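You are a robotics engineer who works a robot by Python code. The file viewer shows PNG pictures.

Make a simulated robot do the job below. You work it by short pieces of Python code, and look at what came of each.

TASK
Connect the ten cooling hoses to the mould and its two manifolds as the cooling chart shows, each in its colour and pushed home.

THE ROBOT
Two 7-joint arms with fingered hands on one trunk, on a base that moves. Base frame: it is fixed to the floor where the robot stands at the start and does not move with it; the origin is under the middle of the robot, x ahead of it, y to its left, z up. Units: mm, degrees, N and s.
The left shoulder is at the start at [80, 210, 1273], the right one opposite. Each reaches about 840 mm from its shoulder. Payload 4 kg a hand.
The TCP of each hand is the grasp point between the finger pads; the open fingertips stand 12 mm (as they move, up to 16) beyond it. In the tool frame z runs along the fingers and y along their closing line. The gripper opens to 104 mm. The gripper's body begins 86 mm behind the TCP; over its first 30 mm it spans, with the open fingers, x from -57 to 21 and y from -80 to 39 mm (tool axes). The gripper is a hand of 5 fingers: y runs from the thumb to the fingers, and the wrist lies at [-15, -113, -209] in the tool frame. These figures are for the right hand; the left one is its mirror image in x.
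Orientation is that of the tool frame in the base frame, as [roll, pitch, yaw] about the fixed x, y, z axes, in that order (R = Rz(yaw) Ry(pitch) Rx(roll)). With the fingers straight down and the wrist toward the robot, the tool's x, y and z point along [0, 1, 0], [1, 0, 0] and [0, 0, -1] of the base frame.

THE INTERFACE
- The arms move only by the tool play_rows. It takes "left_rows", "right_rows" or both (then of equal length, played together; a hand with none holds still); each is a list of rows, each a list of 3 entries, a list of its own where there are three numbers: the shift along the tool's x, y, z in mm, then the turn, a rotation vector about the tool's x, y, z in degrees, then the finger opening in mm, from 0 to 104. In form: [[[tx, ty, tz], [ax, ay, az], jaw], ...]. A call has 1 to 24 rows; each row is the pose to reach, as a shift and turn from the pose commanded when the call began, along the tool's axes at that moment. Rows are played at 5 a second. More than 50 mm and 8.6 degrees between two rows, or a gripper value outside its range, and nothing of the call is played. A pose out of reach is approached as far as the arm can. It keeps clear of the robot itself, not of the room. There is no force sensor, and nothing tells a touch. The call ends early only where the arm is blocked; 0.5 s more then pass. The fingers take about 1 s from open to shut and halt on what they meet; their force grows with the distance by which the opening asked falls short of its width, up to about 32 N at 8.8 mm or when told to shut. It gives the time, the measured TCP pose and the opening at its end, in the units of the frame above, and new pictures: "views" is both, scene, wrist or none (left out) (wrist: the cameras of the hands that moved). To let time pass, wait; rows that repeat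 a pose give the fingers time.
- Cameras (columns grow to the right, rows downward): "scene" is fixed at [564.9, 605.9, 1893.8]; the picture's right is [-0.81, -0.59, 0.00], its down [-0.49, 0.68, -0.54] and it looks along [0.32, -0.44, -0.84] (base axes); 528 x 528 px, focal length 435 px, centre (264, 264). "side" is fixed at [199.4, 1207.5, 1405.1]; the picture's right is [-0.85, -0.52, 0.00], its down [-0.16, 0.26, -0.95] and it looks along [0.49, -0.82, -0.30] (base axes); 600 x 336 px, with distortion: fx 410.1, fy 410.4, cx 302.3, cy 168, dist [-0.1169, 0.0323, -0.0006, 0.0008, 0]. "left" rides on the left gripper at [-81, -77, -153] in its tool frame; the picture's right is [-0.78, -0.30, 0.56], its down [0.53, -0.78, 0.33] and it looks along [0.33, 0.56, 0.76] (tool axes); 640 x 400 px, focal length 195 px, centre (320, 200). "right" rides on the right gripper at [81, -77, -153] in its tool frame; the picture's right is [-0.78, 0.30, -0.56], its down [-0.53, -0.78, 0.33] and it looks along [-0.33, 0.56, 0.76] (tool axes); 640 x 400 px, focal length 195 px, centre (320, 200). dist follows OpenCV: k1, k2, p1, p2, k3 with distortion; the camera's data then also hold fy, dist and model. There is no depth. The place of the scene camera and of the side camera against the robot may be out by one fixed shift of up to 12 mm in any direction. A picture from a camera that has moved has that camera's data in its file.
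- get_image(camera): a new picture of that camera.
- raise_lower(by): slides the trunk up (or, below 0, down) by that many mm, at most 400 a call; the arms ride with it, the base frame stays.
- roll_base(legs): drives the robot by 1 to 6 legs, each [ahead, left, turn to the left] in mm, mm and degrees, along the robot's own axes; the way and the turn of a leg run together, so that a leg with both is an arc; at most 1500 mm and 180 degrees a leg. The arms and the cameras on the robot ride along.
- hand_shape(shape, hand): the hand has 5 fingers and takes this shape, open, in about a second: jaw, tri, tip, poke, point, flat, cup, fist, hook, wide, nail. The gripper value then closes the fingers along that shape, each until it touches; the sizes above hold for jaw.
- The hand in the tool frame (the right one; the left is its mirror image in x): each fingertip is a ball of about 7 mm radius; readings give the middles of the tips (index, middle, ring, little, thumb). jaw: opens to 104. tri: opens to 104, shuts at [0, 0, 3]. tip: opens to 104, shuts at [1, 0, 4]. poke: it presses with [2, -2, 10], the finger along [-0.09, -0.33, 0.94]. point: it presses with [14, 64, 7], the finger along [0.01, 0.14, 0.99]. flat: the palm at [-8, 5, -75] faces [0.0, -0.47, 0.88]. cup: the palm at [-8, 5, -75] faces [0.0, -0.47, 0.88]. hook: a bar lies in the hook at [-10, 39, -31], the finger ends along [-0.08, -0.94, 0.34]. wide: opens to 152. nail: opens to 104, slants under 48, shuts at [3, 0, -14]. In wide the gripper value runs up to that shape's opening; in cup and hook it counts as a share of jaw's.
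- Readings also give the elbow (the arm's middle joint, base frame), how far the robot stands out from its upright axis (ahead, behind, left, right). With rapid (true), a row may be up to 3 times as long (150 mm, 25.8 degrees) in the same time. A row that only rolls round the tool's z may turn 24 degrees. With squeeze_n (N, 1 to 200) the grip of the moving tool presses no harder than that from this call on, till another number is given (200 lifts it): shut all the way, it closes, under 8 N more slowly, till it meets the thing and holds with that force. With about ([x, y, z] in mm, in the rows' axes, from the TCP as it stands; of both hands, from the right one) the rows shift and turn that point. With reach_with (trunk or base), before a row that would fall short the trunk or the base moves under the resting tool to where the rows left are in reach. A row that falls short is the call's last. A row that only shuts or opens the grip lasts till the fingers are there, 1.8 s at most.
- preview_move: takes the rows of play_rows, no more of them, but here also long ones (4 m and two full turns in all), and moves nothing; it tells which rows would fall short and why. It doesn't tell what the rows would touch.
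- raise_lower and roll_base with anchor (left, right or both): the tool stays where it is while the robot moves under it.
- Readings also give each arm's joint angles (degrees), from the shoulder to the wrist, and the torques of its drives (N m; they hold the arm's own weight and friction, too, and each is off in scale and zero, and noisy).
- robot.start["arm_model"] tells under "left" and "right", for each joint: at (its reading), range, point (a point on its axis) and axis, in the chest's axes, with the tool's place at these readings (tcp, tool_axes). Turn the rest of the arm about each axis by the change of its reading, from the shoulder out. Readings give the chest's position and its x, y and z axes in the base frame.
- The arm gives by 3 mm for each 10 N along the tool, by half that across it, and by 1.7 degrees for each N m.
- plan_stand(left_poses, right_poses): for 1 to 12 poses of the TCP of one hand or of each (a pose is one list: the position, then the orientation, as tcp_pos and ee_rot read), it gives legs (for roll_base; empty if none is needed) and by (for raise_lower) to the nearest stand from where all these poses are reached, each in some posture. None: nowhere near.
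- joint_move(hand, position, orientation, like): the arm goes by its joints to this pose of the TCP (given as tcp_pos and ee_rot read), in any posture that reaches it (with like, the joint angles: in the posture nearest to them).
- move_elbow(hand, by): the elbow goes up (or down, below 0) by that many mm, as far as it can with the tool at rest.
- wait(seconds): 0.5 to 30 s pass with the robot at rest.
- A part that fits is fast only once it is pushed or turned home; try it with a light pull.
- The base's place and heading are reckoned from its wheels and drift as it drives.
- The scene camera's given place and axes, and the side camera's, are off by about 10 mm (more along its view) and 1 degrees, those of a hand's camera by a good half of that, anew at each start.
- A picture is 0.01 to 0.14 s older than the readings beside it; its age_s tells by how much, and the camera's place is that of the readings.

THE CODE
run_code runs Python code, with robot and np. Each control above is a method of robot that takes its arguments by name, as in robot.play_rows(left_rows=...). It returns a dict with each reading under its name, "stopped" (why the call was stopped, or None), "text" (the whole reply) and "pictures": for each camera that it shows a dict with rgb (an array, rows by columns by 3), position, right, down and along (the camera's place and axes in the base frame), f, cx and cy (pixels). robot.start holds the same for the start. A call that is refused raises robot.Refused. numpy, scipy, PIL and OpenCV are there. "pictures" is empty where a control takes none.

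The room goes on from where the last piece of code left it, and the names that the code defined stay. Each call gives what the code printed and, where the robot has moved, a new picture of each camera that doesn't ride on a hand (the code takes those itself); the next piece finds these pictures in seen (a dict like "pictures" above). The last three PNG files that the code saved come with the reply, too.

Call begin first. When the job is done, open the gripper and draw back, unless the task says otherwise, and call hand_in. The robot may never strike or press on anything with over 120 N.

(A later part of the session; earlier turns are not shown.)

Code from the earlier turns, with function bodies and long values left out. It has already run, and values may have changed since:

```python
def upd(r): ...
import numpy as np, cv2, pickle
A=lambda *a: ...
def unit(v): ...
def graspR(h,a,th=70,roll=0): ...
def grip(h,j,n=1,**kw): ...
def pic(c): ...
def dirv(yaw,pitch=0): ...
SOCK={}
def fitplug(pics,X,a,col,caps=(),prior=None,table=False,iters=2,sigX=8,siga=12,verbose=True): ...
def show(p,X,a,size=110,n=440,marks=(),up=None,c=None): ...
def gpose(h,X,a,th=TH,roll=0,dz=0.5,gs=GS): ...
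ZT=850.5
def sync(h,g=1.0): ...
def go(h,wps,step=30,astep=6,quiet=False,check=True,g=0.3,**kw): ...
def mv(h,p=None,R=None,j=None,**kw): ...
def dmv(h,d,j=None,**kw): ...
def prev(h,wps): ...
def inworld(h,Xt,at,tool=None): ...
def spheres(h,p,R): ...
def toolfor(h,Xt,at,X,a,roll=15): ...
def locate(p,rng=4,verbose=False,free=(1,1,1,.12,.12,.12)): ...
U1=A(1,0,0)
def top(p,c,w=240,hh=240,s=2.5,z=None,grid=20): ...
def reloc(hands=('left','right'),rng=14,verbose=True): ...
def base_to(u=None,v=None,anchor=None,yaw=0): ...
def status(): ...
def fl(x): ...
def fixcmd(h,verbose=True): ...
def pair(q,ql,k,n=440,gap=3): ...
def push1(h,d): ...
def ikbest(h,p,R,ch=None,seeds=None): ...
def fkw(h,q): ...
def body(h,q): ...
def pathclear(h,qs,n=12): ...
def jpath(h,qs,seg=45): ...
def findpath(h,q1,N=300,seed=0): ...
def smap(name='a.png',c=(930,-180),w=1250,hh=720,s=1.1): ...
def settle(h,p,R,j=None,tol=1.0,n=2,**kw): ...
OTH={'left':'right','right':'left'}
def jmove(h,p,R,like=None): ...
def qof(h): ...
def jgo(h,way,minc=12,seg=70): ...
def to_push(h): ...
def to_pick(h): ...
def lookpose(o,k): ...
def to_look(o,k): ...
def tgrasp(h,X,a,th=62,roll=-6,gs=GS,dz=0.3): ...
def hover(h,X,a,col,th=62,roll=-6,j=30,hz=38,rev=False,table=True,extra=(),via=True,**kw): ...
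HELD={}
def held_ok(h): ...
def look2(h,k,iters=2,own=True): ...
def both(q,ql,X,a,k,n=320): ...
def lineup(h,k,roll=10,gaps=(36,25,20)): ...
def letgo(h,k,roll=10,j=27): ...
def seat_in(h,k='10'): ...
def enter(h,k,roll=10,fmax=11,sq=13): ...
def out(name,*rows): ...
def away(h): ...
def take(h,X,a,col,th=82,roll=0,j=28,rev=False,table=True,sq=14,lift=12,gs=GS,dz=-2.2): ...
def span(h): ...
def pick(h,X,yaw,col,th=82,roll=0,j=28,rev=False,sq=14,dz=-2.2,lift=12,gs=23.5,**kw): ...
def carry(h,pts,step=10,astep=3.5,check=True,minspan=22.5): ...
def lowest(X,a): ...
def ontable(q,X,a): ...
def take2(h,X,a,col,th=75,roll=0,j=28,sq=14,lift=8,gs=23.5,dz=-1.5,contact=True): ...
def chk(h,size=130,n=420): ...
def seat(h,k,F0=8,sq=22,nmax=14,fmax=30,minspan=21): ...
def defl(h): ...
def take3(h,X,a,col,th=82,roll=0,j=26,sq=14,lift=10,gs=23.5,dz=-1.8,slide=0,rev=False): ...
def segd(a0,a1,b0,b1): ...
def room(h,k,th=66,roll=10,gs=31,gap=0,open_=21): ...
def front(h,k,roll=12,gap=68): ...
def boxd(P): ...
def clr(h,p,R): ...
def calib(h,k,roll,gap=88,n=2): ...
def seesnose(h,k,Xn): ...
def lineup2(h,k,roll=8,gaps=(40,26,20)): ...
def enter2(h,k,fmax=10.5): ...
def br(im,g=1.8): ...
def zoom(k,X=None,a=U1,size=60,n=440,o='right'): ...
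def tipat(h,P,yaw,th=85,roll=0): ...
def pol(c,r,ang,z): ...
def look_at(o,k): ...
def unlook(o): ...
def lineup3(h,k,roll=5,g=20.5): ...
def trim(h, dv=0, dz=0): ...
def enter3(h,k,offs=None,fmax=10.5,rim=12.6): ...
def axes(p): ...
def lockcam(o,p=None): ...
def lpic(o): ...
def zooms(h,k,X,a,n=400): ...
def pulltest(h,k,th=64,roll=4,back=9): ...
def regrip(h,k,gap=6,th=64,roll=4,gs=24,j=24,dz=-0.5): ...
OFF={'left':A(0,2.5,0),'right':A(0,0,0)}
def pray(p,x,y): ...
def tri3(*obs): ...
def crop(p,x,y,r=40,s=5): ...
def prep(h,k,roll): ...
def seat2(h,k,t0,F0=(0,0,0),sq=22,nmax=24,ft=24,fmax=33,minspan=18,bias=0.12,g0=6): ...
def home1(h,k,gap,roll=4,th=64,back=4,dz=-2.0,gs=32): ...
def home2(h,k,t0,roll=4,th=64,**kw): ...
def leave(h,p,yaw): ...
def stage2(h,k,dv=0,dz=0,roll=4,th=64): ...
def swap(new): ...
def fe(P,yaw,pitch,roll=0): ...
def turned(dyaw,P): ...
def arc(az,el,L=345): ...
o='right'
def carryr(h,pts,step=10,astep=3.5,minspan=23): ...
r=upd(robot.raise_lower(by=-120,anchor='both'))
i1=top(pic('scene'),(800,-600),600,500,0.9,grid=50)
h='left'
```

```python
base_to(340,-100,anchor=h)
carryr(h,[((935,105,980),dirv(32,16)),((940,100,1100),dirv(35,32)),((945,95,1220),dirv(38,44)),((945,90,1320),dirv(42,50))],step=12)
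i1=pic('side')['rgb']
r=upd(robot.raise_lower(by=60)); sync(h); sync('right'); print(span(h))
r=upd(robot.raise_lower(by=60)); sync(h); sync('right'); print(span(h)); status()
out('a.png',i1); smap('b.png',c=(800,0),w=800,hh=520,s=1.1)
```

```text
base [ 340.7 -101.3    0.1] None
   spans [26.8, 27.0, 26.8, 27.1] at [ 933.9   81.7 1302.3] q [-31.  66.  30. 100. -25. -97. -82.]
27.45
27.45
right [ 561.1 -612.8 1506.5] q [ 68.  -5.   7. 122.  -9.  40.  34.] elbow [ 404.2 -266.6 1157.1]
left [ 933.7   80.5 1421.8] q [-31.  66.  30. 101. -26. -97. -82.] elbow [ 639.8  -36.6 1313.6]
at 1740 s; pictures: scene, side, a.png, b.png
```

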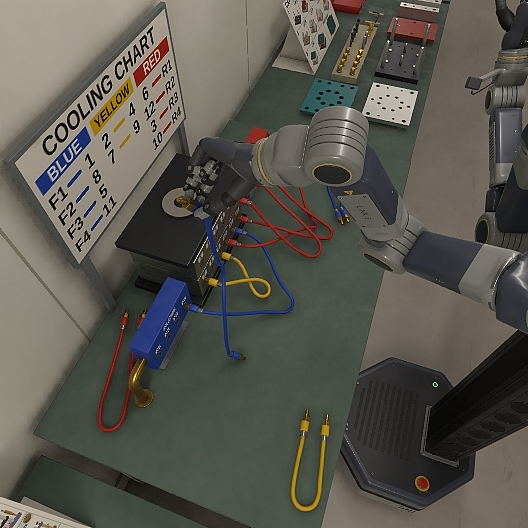

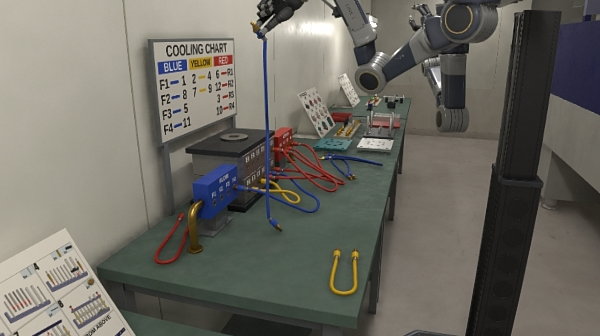

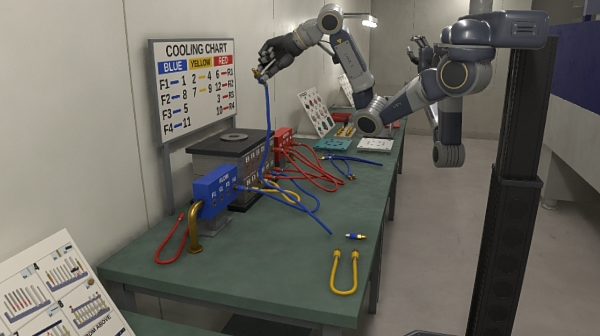

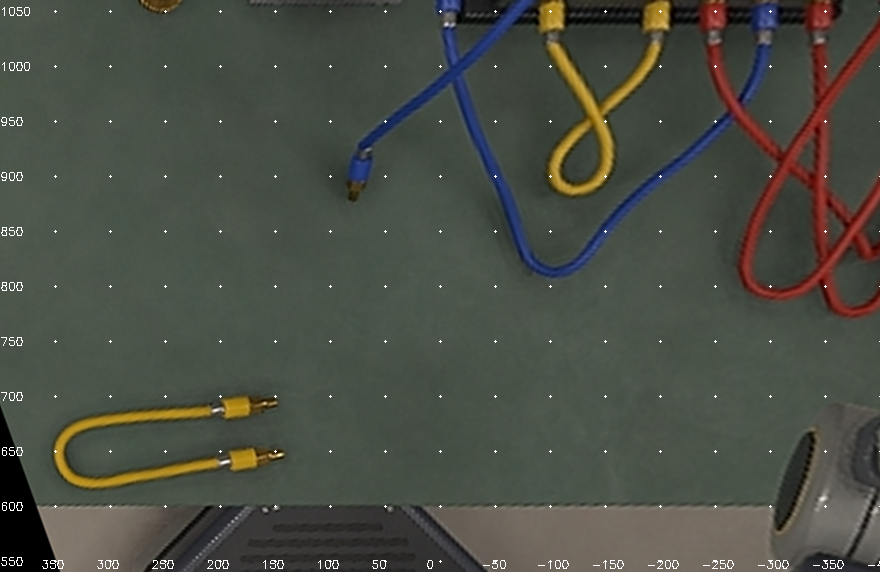

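```python
h='left'; sync(h); print(span(h)); status()
carryr(h,[((945,120,1500),dirv(42,52)),((970,200,1500),dirv(42,52)),((970,200,1455),dirv(42,52))],step=10)
upd(robot.wait(seconds=1))
carryr(h,[((910,168,1410),dirv(40,52)),((845,120,1330),dirv(36,50)),((825,90,1230),dirv(32,46))],step=14)
r=upd(robot.raise_lower(by=-120,anchor='left')); sync('right'); print(r['stopped'],span(h))
smap('b.png',c=(800,50),w=800,hh=520,s=1.1)
```

```text
27.45
right [ 561.1 -612.8 1506.5] q [ 68.  -5.   7. 122.  -9.  40.  34.] elbow [ 404.2 -266.6 1157.1]
left [ 933.7   80.5 1421.8] q [-31.  66.  30. 101. -26. -97. -82.] elbow [ 639.8  -36.6 1313.6]
   spans [28.0, 28.0, 28.0] at [ 960.5  192.  1438. ] q [-17.  72.  36.  94. -18. -97. -95.]
   spans [28.0, 27.6, 27.6] at [ 809.    83.7 1215.6] q [-56.  13.  60. 128.   8. -83. -79.]
None 27.55
at 1763 s; pictures: scene, side, b.png
```

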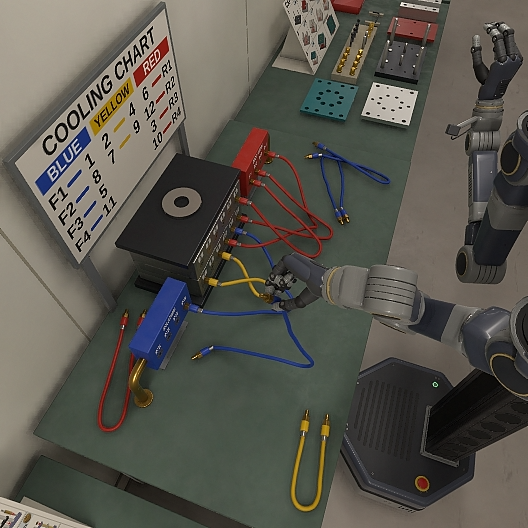

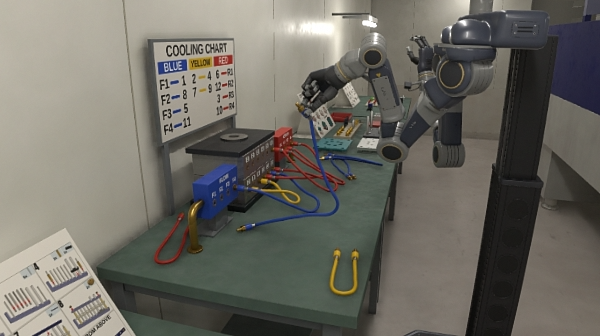

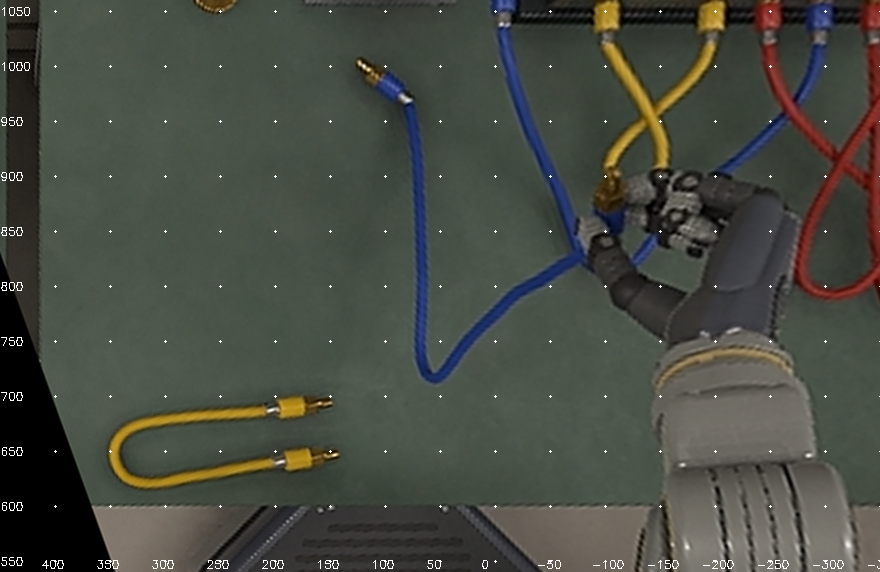

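```python
carryr(h,[((865,135,1120),dirv(30,32)),((905,180,990),dirv(28,15)),((925,198,900),dirv(28,4)),((928,200,863),dirv(28,0))],step=14)
i1=top(pic('scene'),(800,100),600,500,0.9,grid=50)
grip(h,16); grip(h,21); upd(robot.wait(seconds=0.6)); grip(h,28); dmv(h,[-10,0,70],g=0,quiet=True)
go(h,[(A(860,230,1040),graspR(h,dirv(-110),80,0),26),(A(860,230,1040),graspR(h,dirv(-50),76,0),26)],quiet=True)
reloc((h,)); q=locate(pic(h))
out('b.png',[i1,top(q,(830,100),440,460,1.7)]); status()
```

```text
spans [27.2, 27.2, 27.2, 26.9] at [907.7 191.6 866.1] q [   6.   51.   56.   37.   -5.  -86. -104.]
reloc [4] [-6.82, 1.99, 0.59]
reloc [4] [-0.06, 0.02, 0.02]
right [ 563.1 -617.2 1387.2] q [ 68.  -5.   6. 122.  -9.  40.  34.] elbow [ 402.9 -272.8 1033.8]
left [ 851.4  231.  1041. ] q [-36.  53.  81. 104. -31. -74. -16.] elbow [ 597.9  -48.2 1149.8]
at 1781 s; pictures: scene, side, b.png
```

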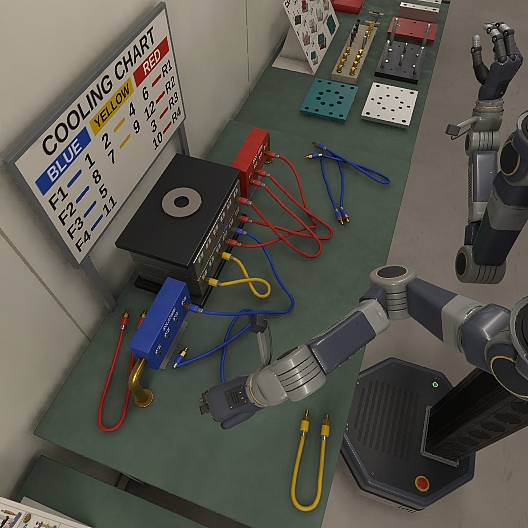

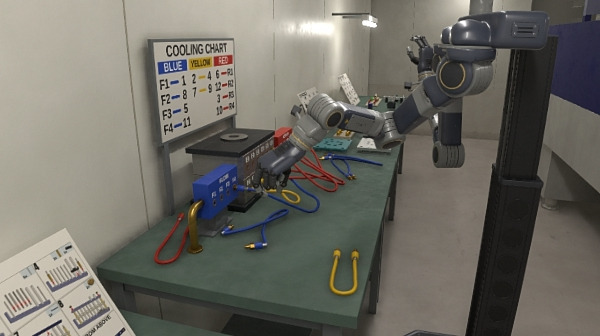

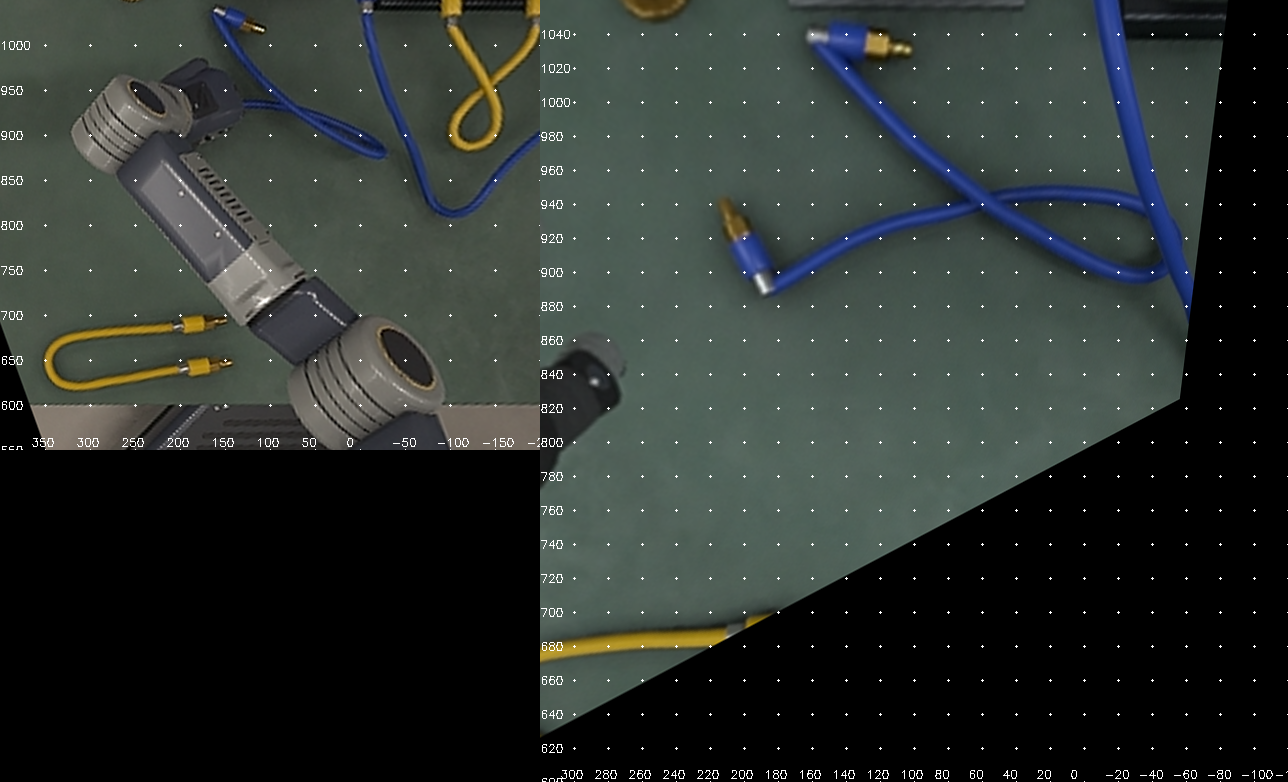

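```python
base_to(400,70); upd(robot.move_elbow(hand=h,by=-140)); reloc((h,)); print(qof(h))
X,a,q=hover(h,A(930,205,ZT+9.25),dirv(27),'blue',th=75,roll=0,j=24)
ims=[show(q,X,a,n=340)]+take3(h,X,a,'blue',th=75,j=24,dz=-2.0,slide=10); out('a.png',ims); print(qof(h),HELD[h])
```

```text
base [397.1  71.7   0.5] None
reloc: too few labels 0
[ -6.9  25.4  30.6 104.1 -10.2 -86.4  15.6]
plug [929.2 202.7 858.9] yaw 29.2 pitch -1.9 cost 49.0
   grasp error along -1.5 side -0.6, plug above tips -1.1
   grasp error along 0.2 side -0.1, plug above tips -1.5
   grasp error along 0.4 side 2.3, plug above tips -2.0
   took: span 29.2 [[-8.3, 13.6, 4.4], [8.6, 14.1, 2.5], [0.6, -15.4, 2.9]]
[-42.6  45.   39.   40.  -61.8 -98.3 142.6] (array([-22.5,  -0.9,  11.7]), array([-1. , -0. ,  0.3]), 'blue')
at 1795 s; pictures: scene, side, a.png
```

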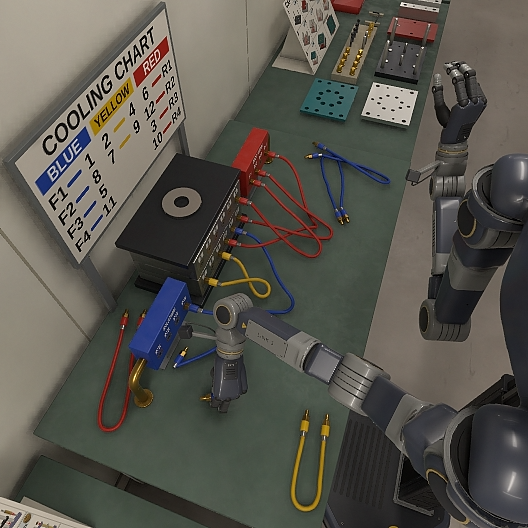

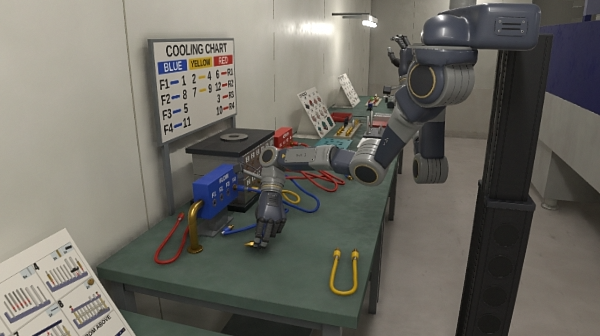

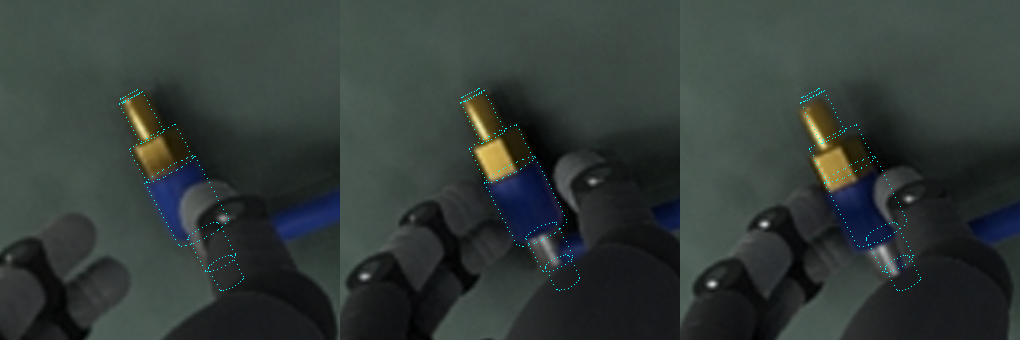

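```python
carry(h,[(A(915,195,920),dirv(15,14),0),(A(880,180,1010),dirv(-5,32),0),(A(860,170,1130),dirv(-20,52),0),(A(865,180,1260),dirv(-28,66),0)],minspan=23.5,step=12,astep=4)
i1=top(pic('scene'),(850,100),600,460,0.9,grid=50)
carry(h,[(A(880,200,1390),dirv(-28,74),0),(A(915,235,1510),dirv(-25,76),0),(A(935,250,1500),dirv(-25,76),0),(A(935,250,1460),dirv(-25,76),0)],minspan=23.5,step=12,astep=4)
upd(robot.wait(seconds=1))
out('b.png',[i1,top(pic('scene'),(850,100),600,460,0.9,grid=50)])
```

```text
spans [29.2, 29.2, 26.9, 27.2] at [ 852.6  187.3 1236.6] q [-70.  -2.  34. 136. -50. -67. 120.]
   spans [27.1, 27.1, 27.1, 27.1] at [ 923.1  256.  1435.1] q [-45.  57.  35. 127. -33. -72.  68.]
at 1816 s; pictures: scene, side, b.png
```

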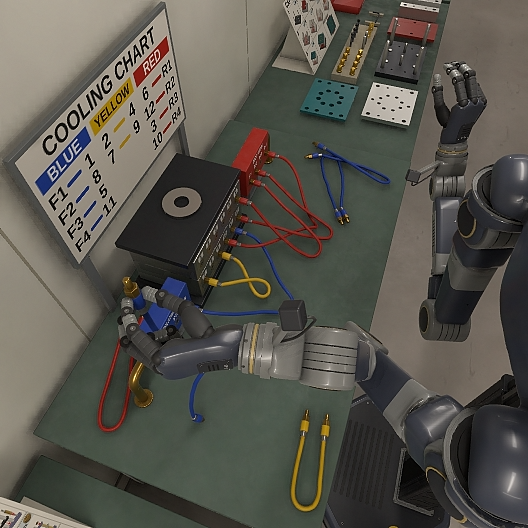

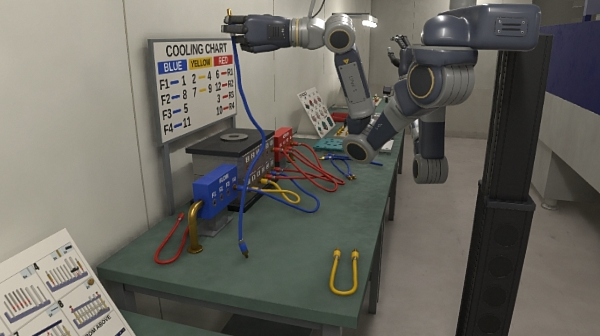

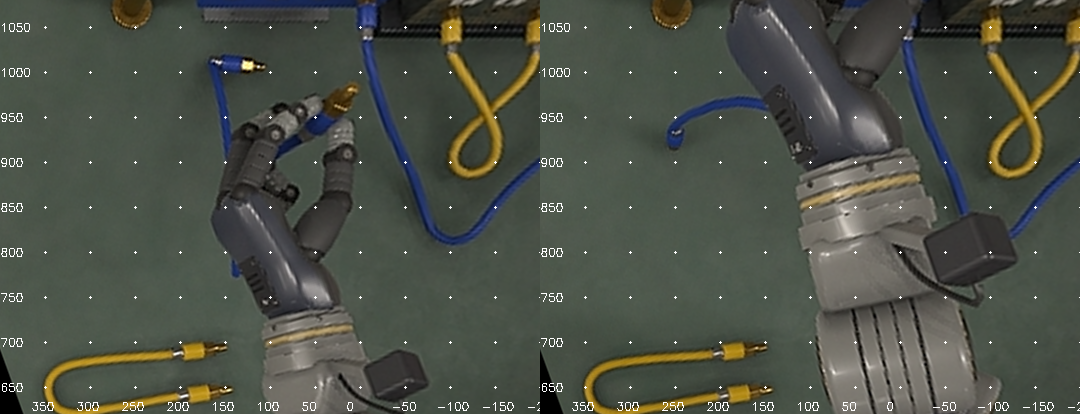

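```python
k='8'
carry(h,[(A(875,215,1410),dirv(-22,74),0),(A(835,145,1330),dirv(-18,68),0),(A(830,70,1240),dirv(-14,56),0)],minspan=23.5,step=14,astep=4)
base_to(400,-90,anchor=h); print(qof(h),span(h))
carry(h,[(A(860,-10,1140),dirv(-10,38),0),(A(905,-75,1050),dirv(-5,20),3),(A(940,-110,985),dirv(0,6),5)],minspan=23.5,step=14,astep=4)
base_to(478,-150,anchor=h); reloc((h,)); print(qof(h),span(h))
q=pic(h); X,a=inworld(h,*HELD[h][:2]); out('a.png',[show(q,X,a,size=130,n=400),q['rgb']]); smap('b.png',c=(820,50),w=800,hh=500,s=1.0)
```

```text
spans [27.8, 27.8, 27.8] at [ 813.1   75.3 1223.3] q [-89.  25.  25. 113. -87. -94. 123.]
base [397.2 -91.6   0.5] None
[-78.6   0.8  33.8 141.1 -64.3 -89.5 114.3] 26.5
   spans [26.5, 26.5, 26.6] at [ 914.5 -111.8  986.5] q [-63.  48.  37.  60. -65. -99. 122.]
base [ 477.4 -145.     0.3] None
reloc [9] [-0.95, 3.38, -0.01]
reloc [10] [-0.03, -0.05, 0.02]
[ -75.3   30.8   41.1   87.2  -60.5 -107.3  115.9] 26.599999999999998
at 1837 s; pictures: scene, side, a.png, b.png
```

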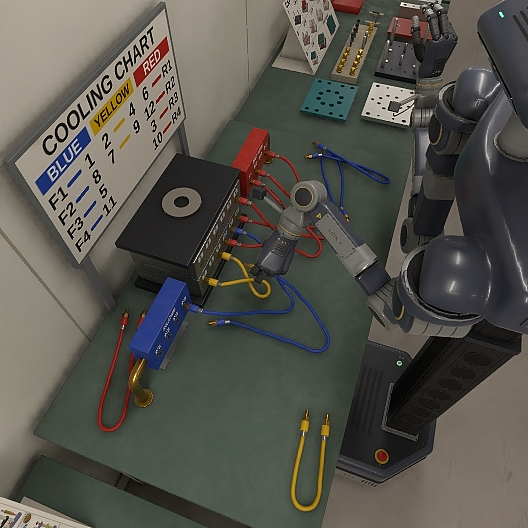

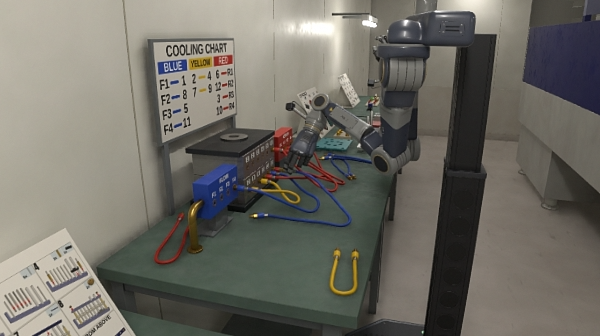

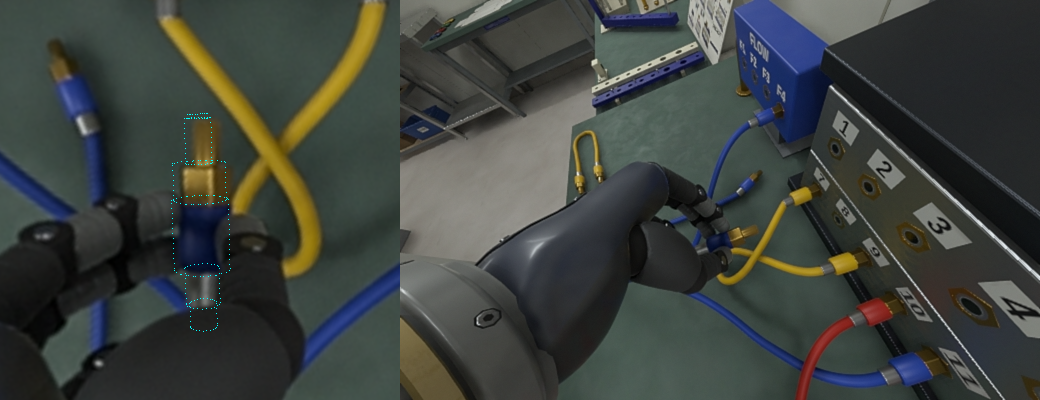

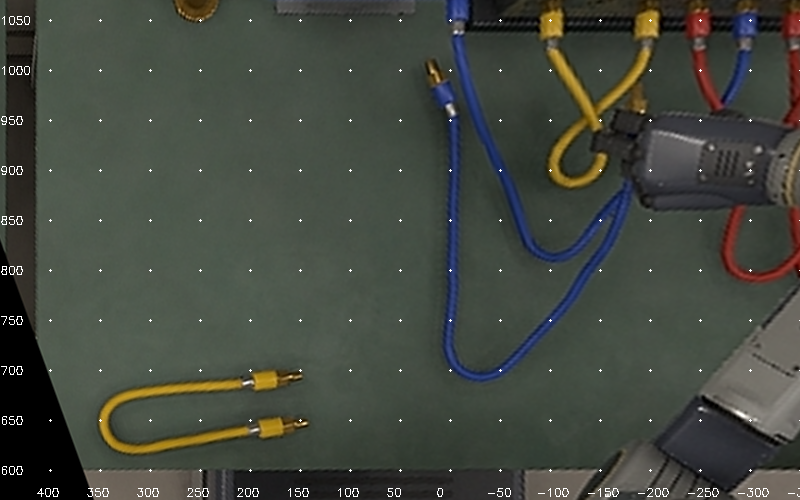

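```python
def calib(h,k,roll,gap=88,n=2,zup=4):
    col=HELD[h][2]
    for it in range(n):
        carry(h,[(SOCK[k]-A(gap-4*it,0,-zup),U1,roll)],minspan=21)
        X,a,Xt1,at1,q,ql=look2(h,k); Xt,at,_=HELD[h]; dX=np.linalg.norm(Xt1-Xt); da=np.degrees(np.arccos(min(1,at1@at)))
        if dX>12 or da>15: print('odd fit',dX,da); out('a.png',both(q,ql,X,a,k)); raise RuntimeError('odd fit')
        HELD[h]=(Xt1,at1,col)
        if dX<1.5 and da<2.5: break
    return both(q,ql,X,a,k)
def prep(h,k,roll,zup=4):
    o=OTH[h]; carry(h,[(SOCK[k]-A(90,0,-6-zup),U1,roll)],minspan=22)
    look_at(o,k); i0=calib(h,k,roll,zup=zup); lockcam(o); OFF[h]=np.zeros(3)
    Xt,at,col=HELD[h]; p,R=toolfor(h,Xt,at,SOCK[k]-A(4,0,0),U1,roll); print('   clearance',min(clr(h,p,R)),'room',room(h,k,roll=4,open_=19.5))
    return i0
def lineup3(h,k,roll=5,g=20.5,zup=0):
    o=OTH[h]; Xt,at,col=HELD[h]
    p,R=toolfor(h,Xt,at,SOCK[k]-A(48,0,-zup),U1,roll); mv(h,p,R,step=10,astep=3,g=0,quiet=True)
    X0,a0=inworld(h,Xt,at)
    if seesnose(h,k,X0+a0*22):
        X,a,Xt1,at1,q,ql=look2(h,k,1); dX=np.linalg.norm(Xt1-Xt); da=np.degrees(np.arccos(min(1,at1@at)))
        if dX<3 and da<5 and q.get('nlab',0)>=3: Xt=(Xt+Xt1)/2; at=unit(at+at1); HELD[h]=(Xt,at,col)
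        else: print('   fit not used %.1f %.1f'%(dX,da))
    if zup: p,R=toolfor(h,Xt,at,SOCK[k]-A(g+6,0,-zup*.6),U1,roll); mv(h,p,R,step=8,astep=3,g=0,quiet=True)
    p,R=toolfor(h,Xt,at,SOCK[k]-A(g+2,0,0),U1,roll); mv(h,p,R,step=8,astep=3,g=0,quiet=True)
    for it in range(4):
        X,a=inworld(h,Xt,at); e=SOCK[k]-A(g-15.5,0,0)-(X+a*15.5)
        if np.abs(e[1:]).max()<.8 and abs(e[0])<2.5: break
        push1(h,e*.75)
    X,a=inworld(h,Xt,at); print('   tip',X+a*15.5-SOCK[k],'span %.1f'%span(h))
    return zooms(h,k,X,a)
i0=prep(h,k,7,zup=18); ims=lineup3(h,k,7,zup=12)
out('a.png',[i0,np.vstack(ims[:2]),ims[2]])
```

```text
spans [26.6] at [ 933.1 -116.9  944.9] q [ -70.   34.   43.   77.  -57. -103.  116.]
   spans [27.5] at [ 935.8 -116.6  940.7] q [ -69.   34.   43.   76.  -57. -102.  117.]
   8 gap 89.7 tip dv -3.5 dz 13.7 yaw -1.2 pitch -9.0 | th 66 side -1 w 12.1 lab 8/7
   spans [27.5] at [ 941.1 -114.8  940.1] q [-73.  29.  42.  79. -57. -98. 124.]
   8 gap 83.2 tip dv -1.3 dz 20.5 yaw -5.2 pitch 3.6 | th 69 side -7 w 12.3 lab 10/7
   lock right [ 1.  -0.5  3.1] [-0.1 -0.  -0.2]
   clearance 12.0 room {'7': 0.5, '9': 6.9}
   8 gap 47.4 tip dv 3.3 dz 12.2 yaw 4.8 pitch 2.2 | th 71 side -2 w 12.2 lab 7/7
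   fit not used 2.2 5.2
   tip [-4.7 -0.2  0.8] span 26.1
at 1848 s; pictures: scene, side, a.png
```

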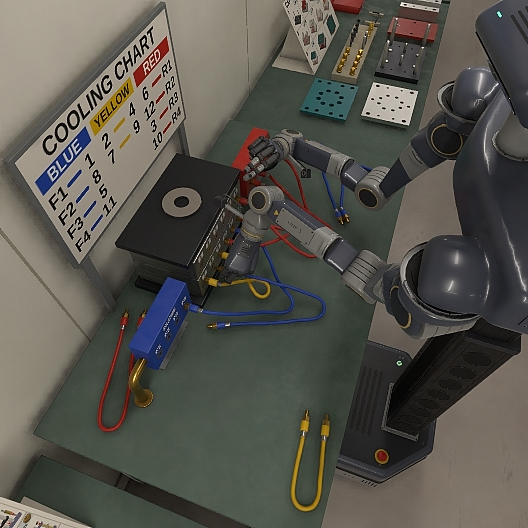

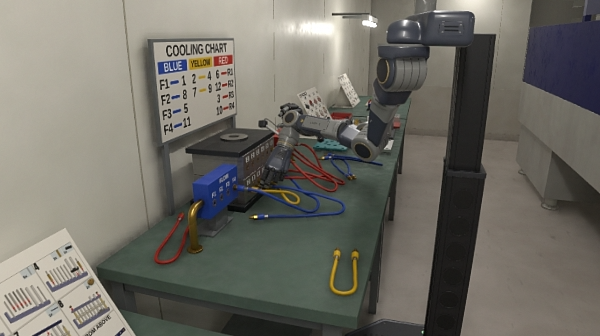

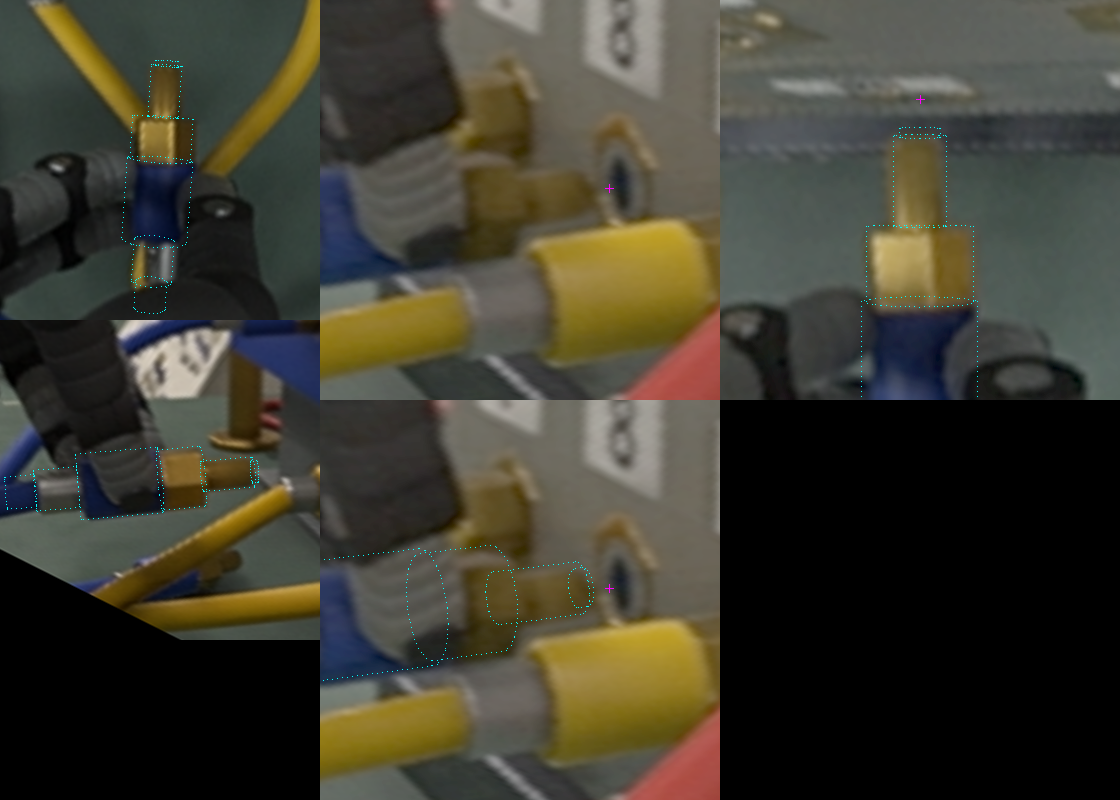

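```python
lockcam('right'); t0=stage2(h,k,0,-1.2,roll=2)
```

```text
lock right [ 0.1 -0.5  2.5] [-0.1 -0.1 -0.1]
   try [0. 0.] 16.2(-0.3,0.4)F1 15.4(-0.4,0.5)F1 13.2(0.1,-0.2)F1 10.9(0.6,1.0)F0
   enter 10:F[3, 0, -1] s26 9:F[5, 1, -2] s25 7:F[6, 1, -1] s25 4:F[5, 1, -2] s25 2:F[8, 1, -2] s26
   regrip off [-1.5  1.8  0. ] err [-2.9 -0.3 -0.3]
   span 24.700000000000003 [[-9.5, 12.3, 4.3], [9.0, 8.3, 4.1], [1.2, -14.4, 2.4]] [ 5.  -0.9  2.1] [[-0.8, 6.5], [4.8, 6.2]]
   seat 8.8:F[13, 0, 1] s21 t2 | 8.5:F[15, -1, 2] s21 t2 | 7.8:F[19, -1, 2] s21 t2 | 7.0:F[22, -2, 1] s21 t2 | 7.2:F[24, -2, 1] s21 t2 | 7.0:F[24, -2, 2] s21 t2 | 7.2:F[26, -3, 2] s21 t2 | 6.2:F[24, -4, 0] s21 t2 | 4.8:F[24, -4, 0] s19 t2 | 3.5:F[24, -4, 0] s19 t2 | 3.0:F[23, -3, 2] s20 t2 cum [-2.4 -1.8]
   regrip off [0.5 0.5 0. ] err [-1.1  0.7  0.4]
   pull F[-9, -5, 5] F[-13, -6, 5] span 26.8
   gap [[-0.5, 0.0], [-1.2, 0.0]] labels 7 4
{'7': 'yellow', '9': 'yellow', '11': 'blue', '10': 'red', 'R4': 'red', '12': 'red', 'R2': 'red', '6': 'red', 'R1': 'red', 'F4': 'blue', '8': 'blue'}
at 1881 s; pictures: scene, side, a.png
```

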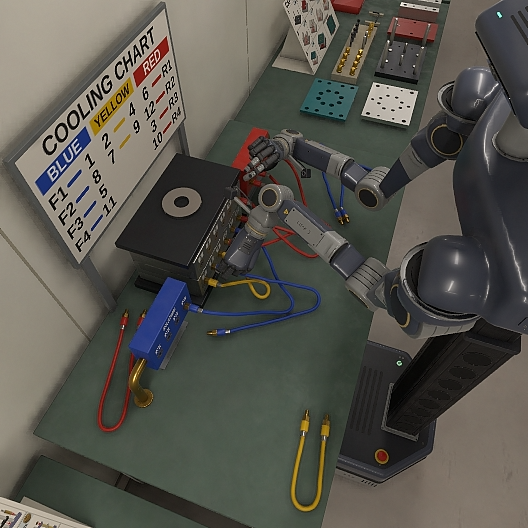

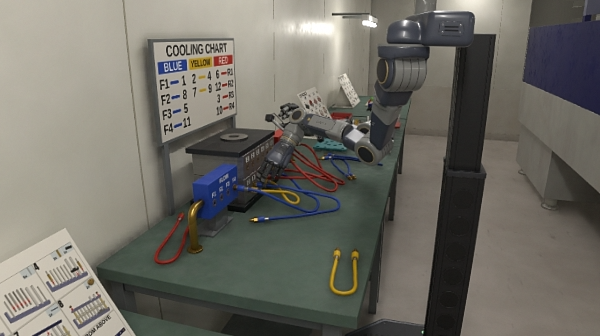

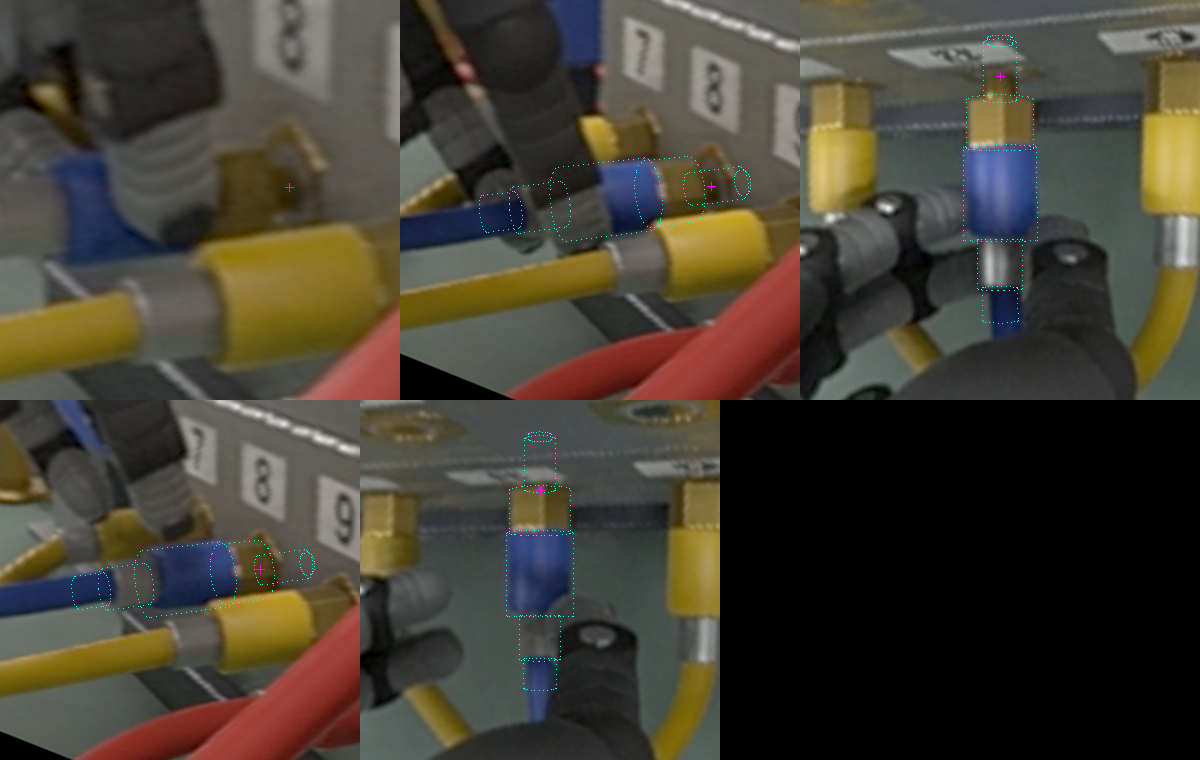

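```python
leave(h,(890,-60,1060),-30)
base_to(450,60); upd(robot.move_elbow(hand=h,by=-100)); reloc((h,))
mv(h,A(900,190,1010),graspR(h,dirv(-40),76,0),26,quiet=True); status()
q=locate(pic(h)); out('a.png',top(q,(900,40),360,340,2.2),q['rgb'])
ps=pic('scene')
```

```text
base [453.7  54.6   0.3] None
reloc [4] [-1.44, -1.67, 0.15]
reloc [4] [-0.02, -0.02, 0.0]
right [ 678.6 -455.9 1387.2] q [ 72.  -5.   2. 122.  -9.  40.  34.] elbow [ 522.2 -113.9 1034.1]
left [ 900.2  191.9 1010.5] q [-51.  10.  27. 113. -36. -95.  65.] elbow [ 548.2  228.7 1033.8]
at 1890 s; pictures: scene, side, a.png
```

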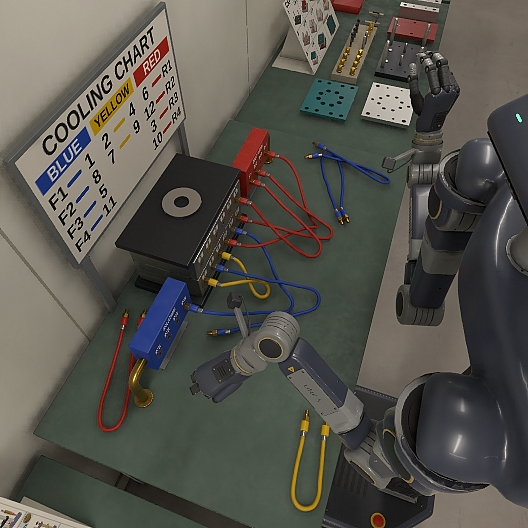

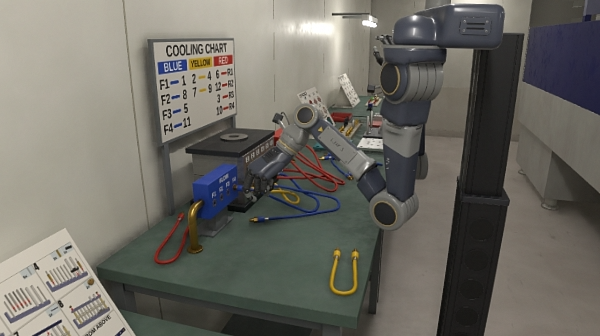

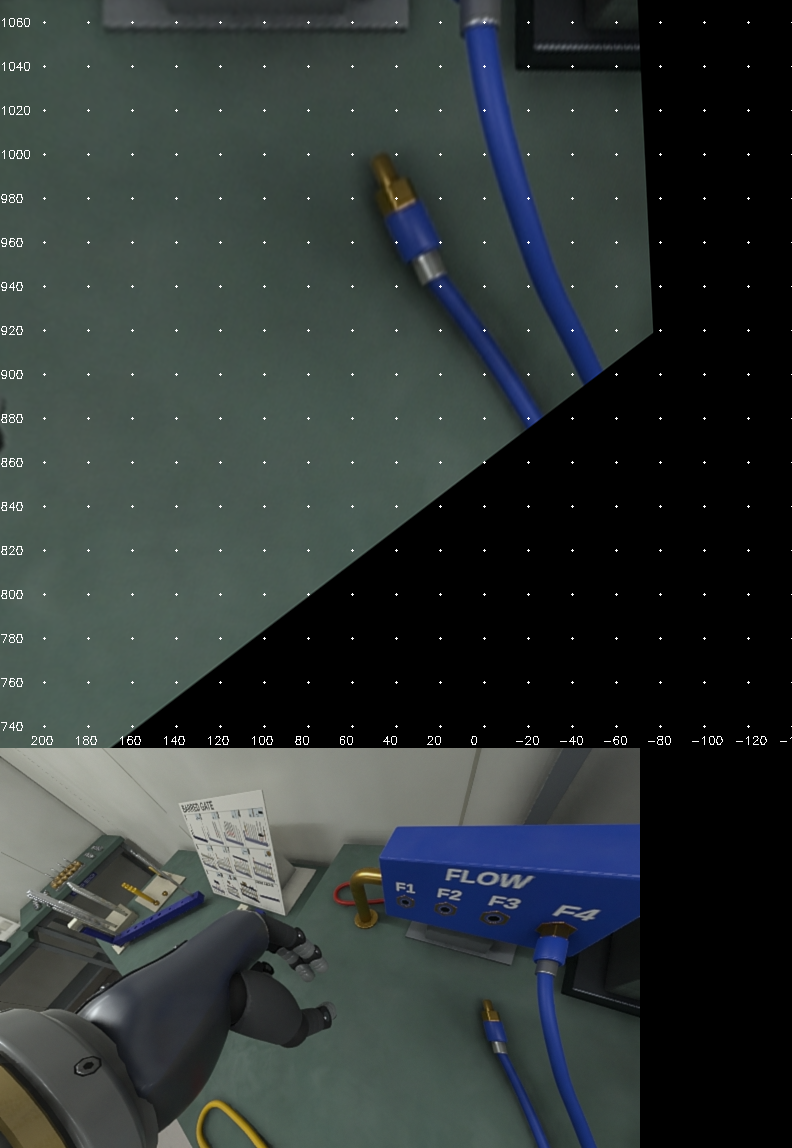

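```python
B4=[A(1047,37.4,961),A(1000,37.4,961),A(960,16,945),A(932,-3,925),A(890,-35,895)]
def polyclr(h,p,R,poly):
    P,r=spheres(h,p,R); return min(min(segd(c,c+1e-6,poly[i],poly[i+1]) for i in range(len(poly)-1))-rr-6 for c,rr in zip(P,r))
def slant(P,yaw=-70,th=50):
    R=graspR(h,dirv(yaw),th,0); return A(P)-R@A(9,0,3.5),R
for P in [(945,70,895),(953,8,886),(953,8,860),(925,110,860)]:
    p,R=slant(P); Pp,rr=spheres(h,p,R)
    print(P,'B4 %.0f'%polyclr(h,p,R,B4),'fixtures',min(clr(h,p,R)),'table',np.round(np.sort(Pp[:,2]-rr-ZT)[:4],0))
print(prev(h,[slant(P)+(3,) for P in[(935,90,950),(945,70,895),(953,8,886),(953,8,860),(925,110,860)]])[:200])
```

```text
(945, 70, 895) B4 45 fixtures 63.0 table [36. 41. 46. 46.]
(953, 8, 886) B4 1 fixtures 56.0 table [27. 32. 37. 37.]
(953, 8, 860) B4 15 fixtures 58.0 table [ 1.  6. 11. 11.]
(925, 110, 860) B4 100 fixtures 88.0 table [ 1.  6. 11. 11.]
every row is in reach
left fingertips at the last pose, as now bent (base frame): [[924.0, 317.0, 870.0], [916.0, 329.0, 859.0], [867.0, 358.0, 894.0], [859.0, 369.0, 892.0], [884.0, 303.0, 866.0]]
at 1890 s; pictures: scene, side
```

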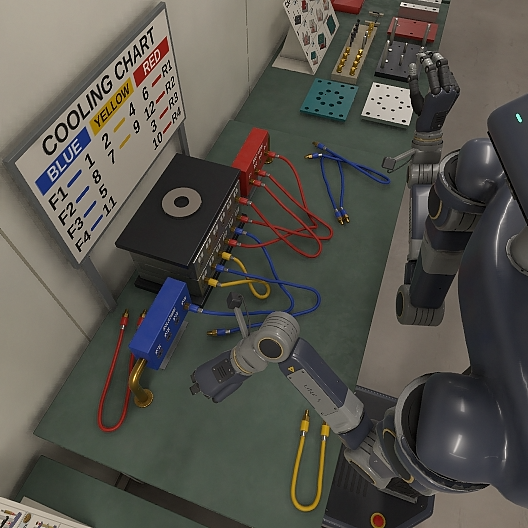

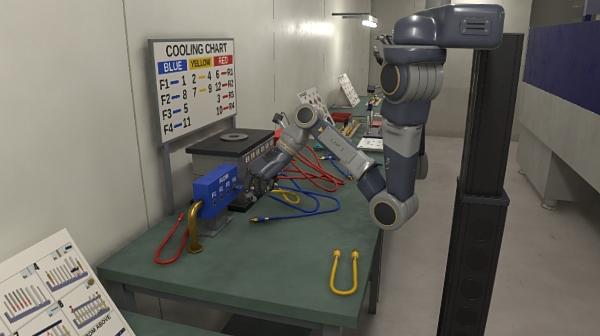

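```python
go(h,[slant((935,90,950))+(3,),slant((942,60,884))+(3,)],step=15,quiet=True)
go(h,[slant(P)+(3,) for P in[(948,22,881),(951,8,874),(951,8,859.5),(942,45,859.5),(925,95,859.5),(908,140,859.5)]],step=8,g=0,quiet=True)
go(h,[slant(P)+(3,) for P in[(910,132,861),(908,136,900)]],step=10,g=0,quiet=True)
mv(h,A(880,220,980),graspR(h,dirv(-50),76,0),26,quiet=True)
q=locate(pic(h)); out('a.png',top(q,(900,80),360,300,2.2))
```

```text
at 1904 s; pictures: scene, side, a.png
```

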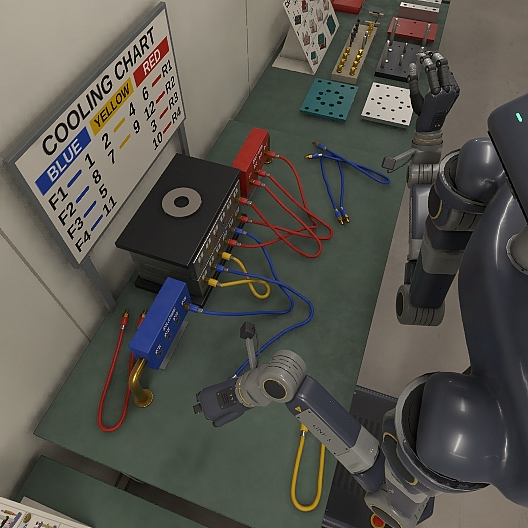

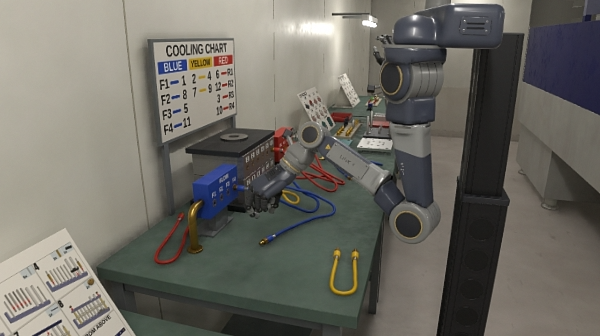

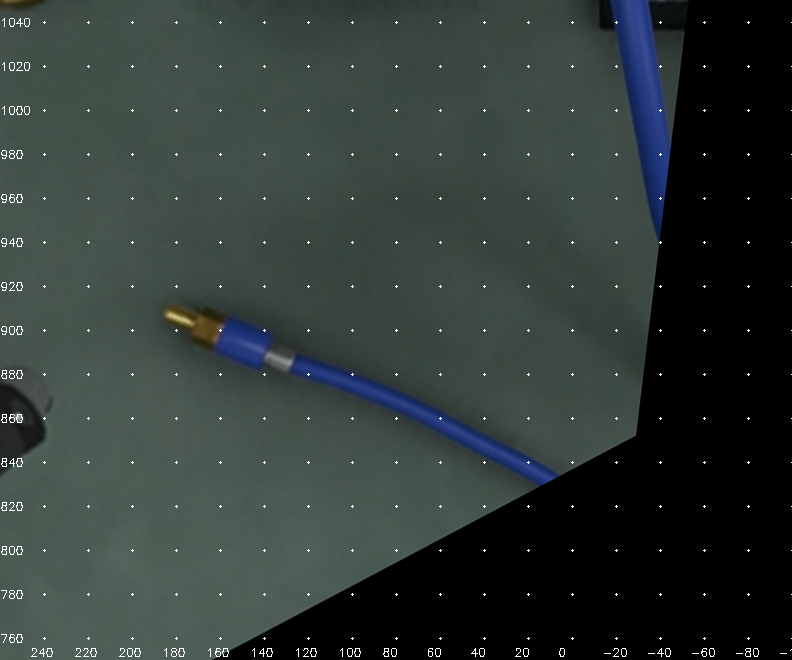

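```python
k='F2'
X,a=fitplug([q],A(903,172,ZT+9.25),dirv(70),'blue',table=True); a=unit(a*A(1,1,0)); X0,a0=X,a
mv(h,A(880,260,1030),graspR(h,dirv(-30),76,0),26,quiet=True)
base_to(440,-100); reloc((h,))
p,R=gpose(h,X0,a0,th=78,roll=0); print(min(clr(h,p,R)),polyclr(h,p,R,B4))
w=[(A(870,130,1010),graspR(h,dirv(10),78,0),26),(p+A(0,0,70),R,26)]
t=prev(h,w+[(p,R,26)]); print(t[:300])
if t.startswith('every row'):
    go(h,w,quiet=True)
    X,a,q=hover(h,X0,a0,'blue',th=78,roll=0,j=26,via=False)
    ims=[show(q,X,a,n=340)]+take3(h,X,a,'blue',th=78,j=26,dz=-2.2); out('a.png',ims); print(qof(h))
```

```text
plug [902.7 170.4 859.4] yaw 67.2 pitch -0.5 cost 47.5
base [443.7 -98.3   0.5] None
reloc [4] [0.31, 2.21, -0.04]
reloc [4] [0.03, 0.02, 0.0]
30.0 36.83115685468533
every row is in reach
left fingertips at the last pose, as now bent (base frame): [[843.0, 365.0, 861.0], [839.0, 348.0, 859.0], [860.0, 315.0, 912.0], [858.0, 302.0, 917.0], [881.0, 348.0, 861.0]]
plug [902.6 170.2 859. ] yaw 68.3 pitch -1.3 cost 63.7
   grasp error along -2.2 side -1.1, plug above tips 1.0
   took: span 26.9 [[-8.6, 12.7, 3.9], [8.9, 12.1, 4.8], [0.9, -14.5, 3.1]]
[ -36.5   50.4   74.3   50.6  -79.2 -100.7  149.3]
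at 1916 s; pictures: scene, side, a.png
```

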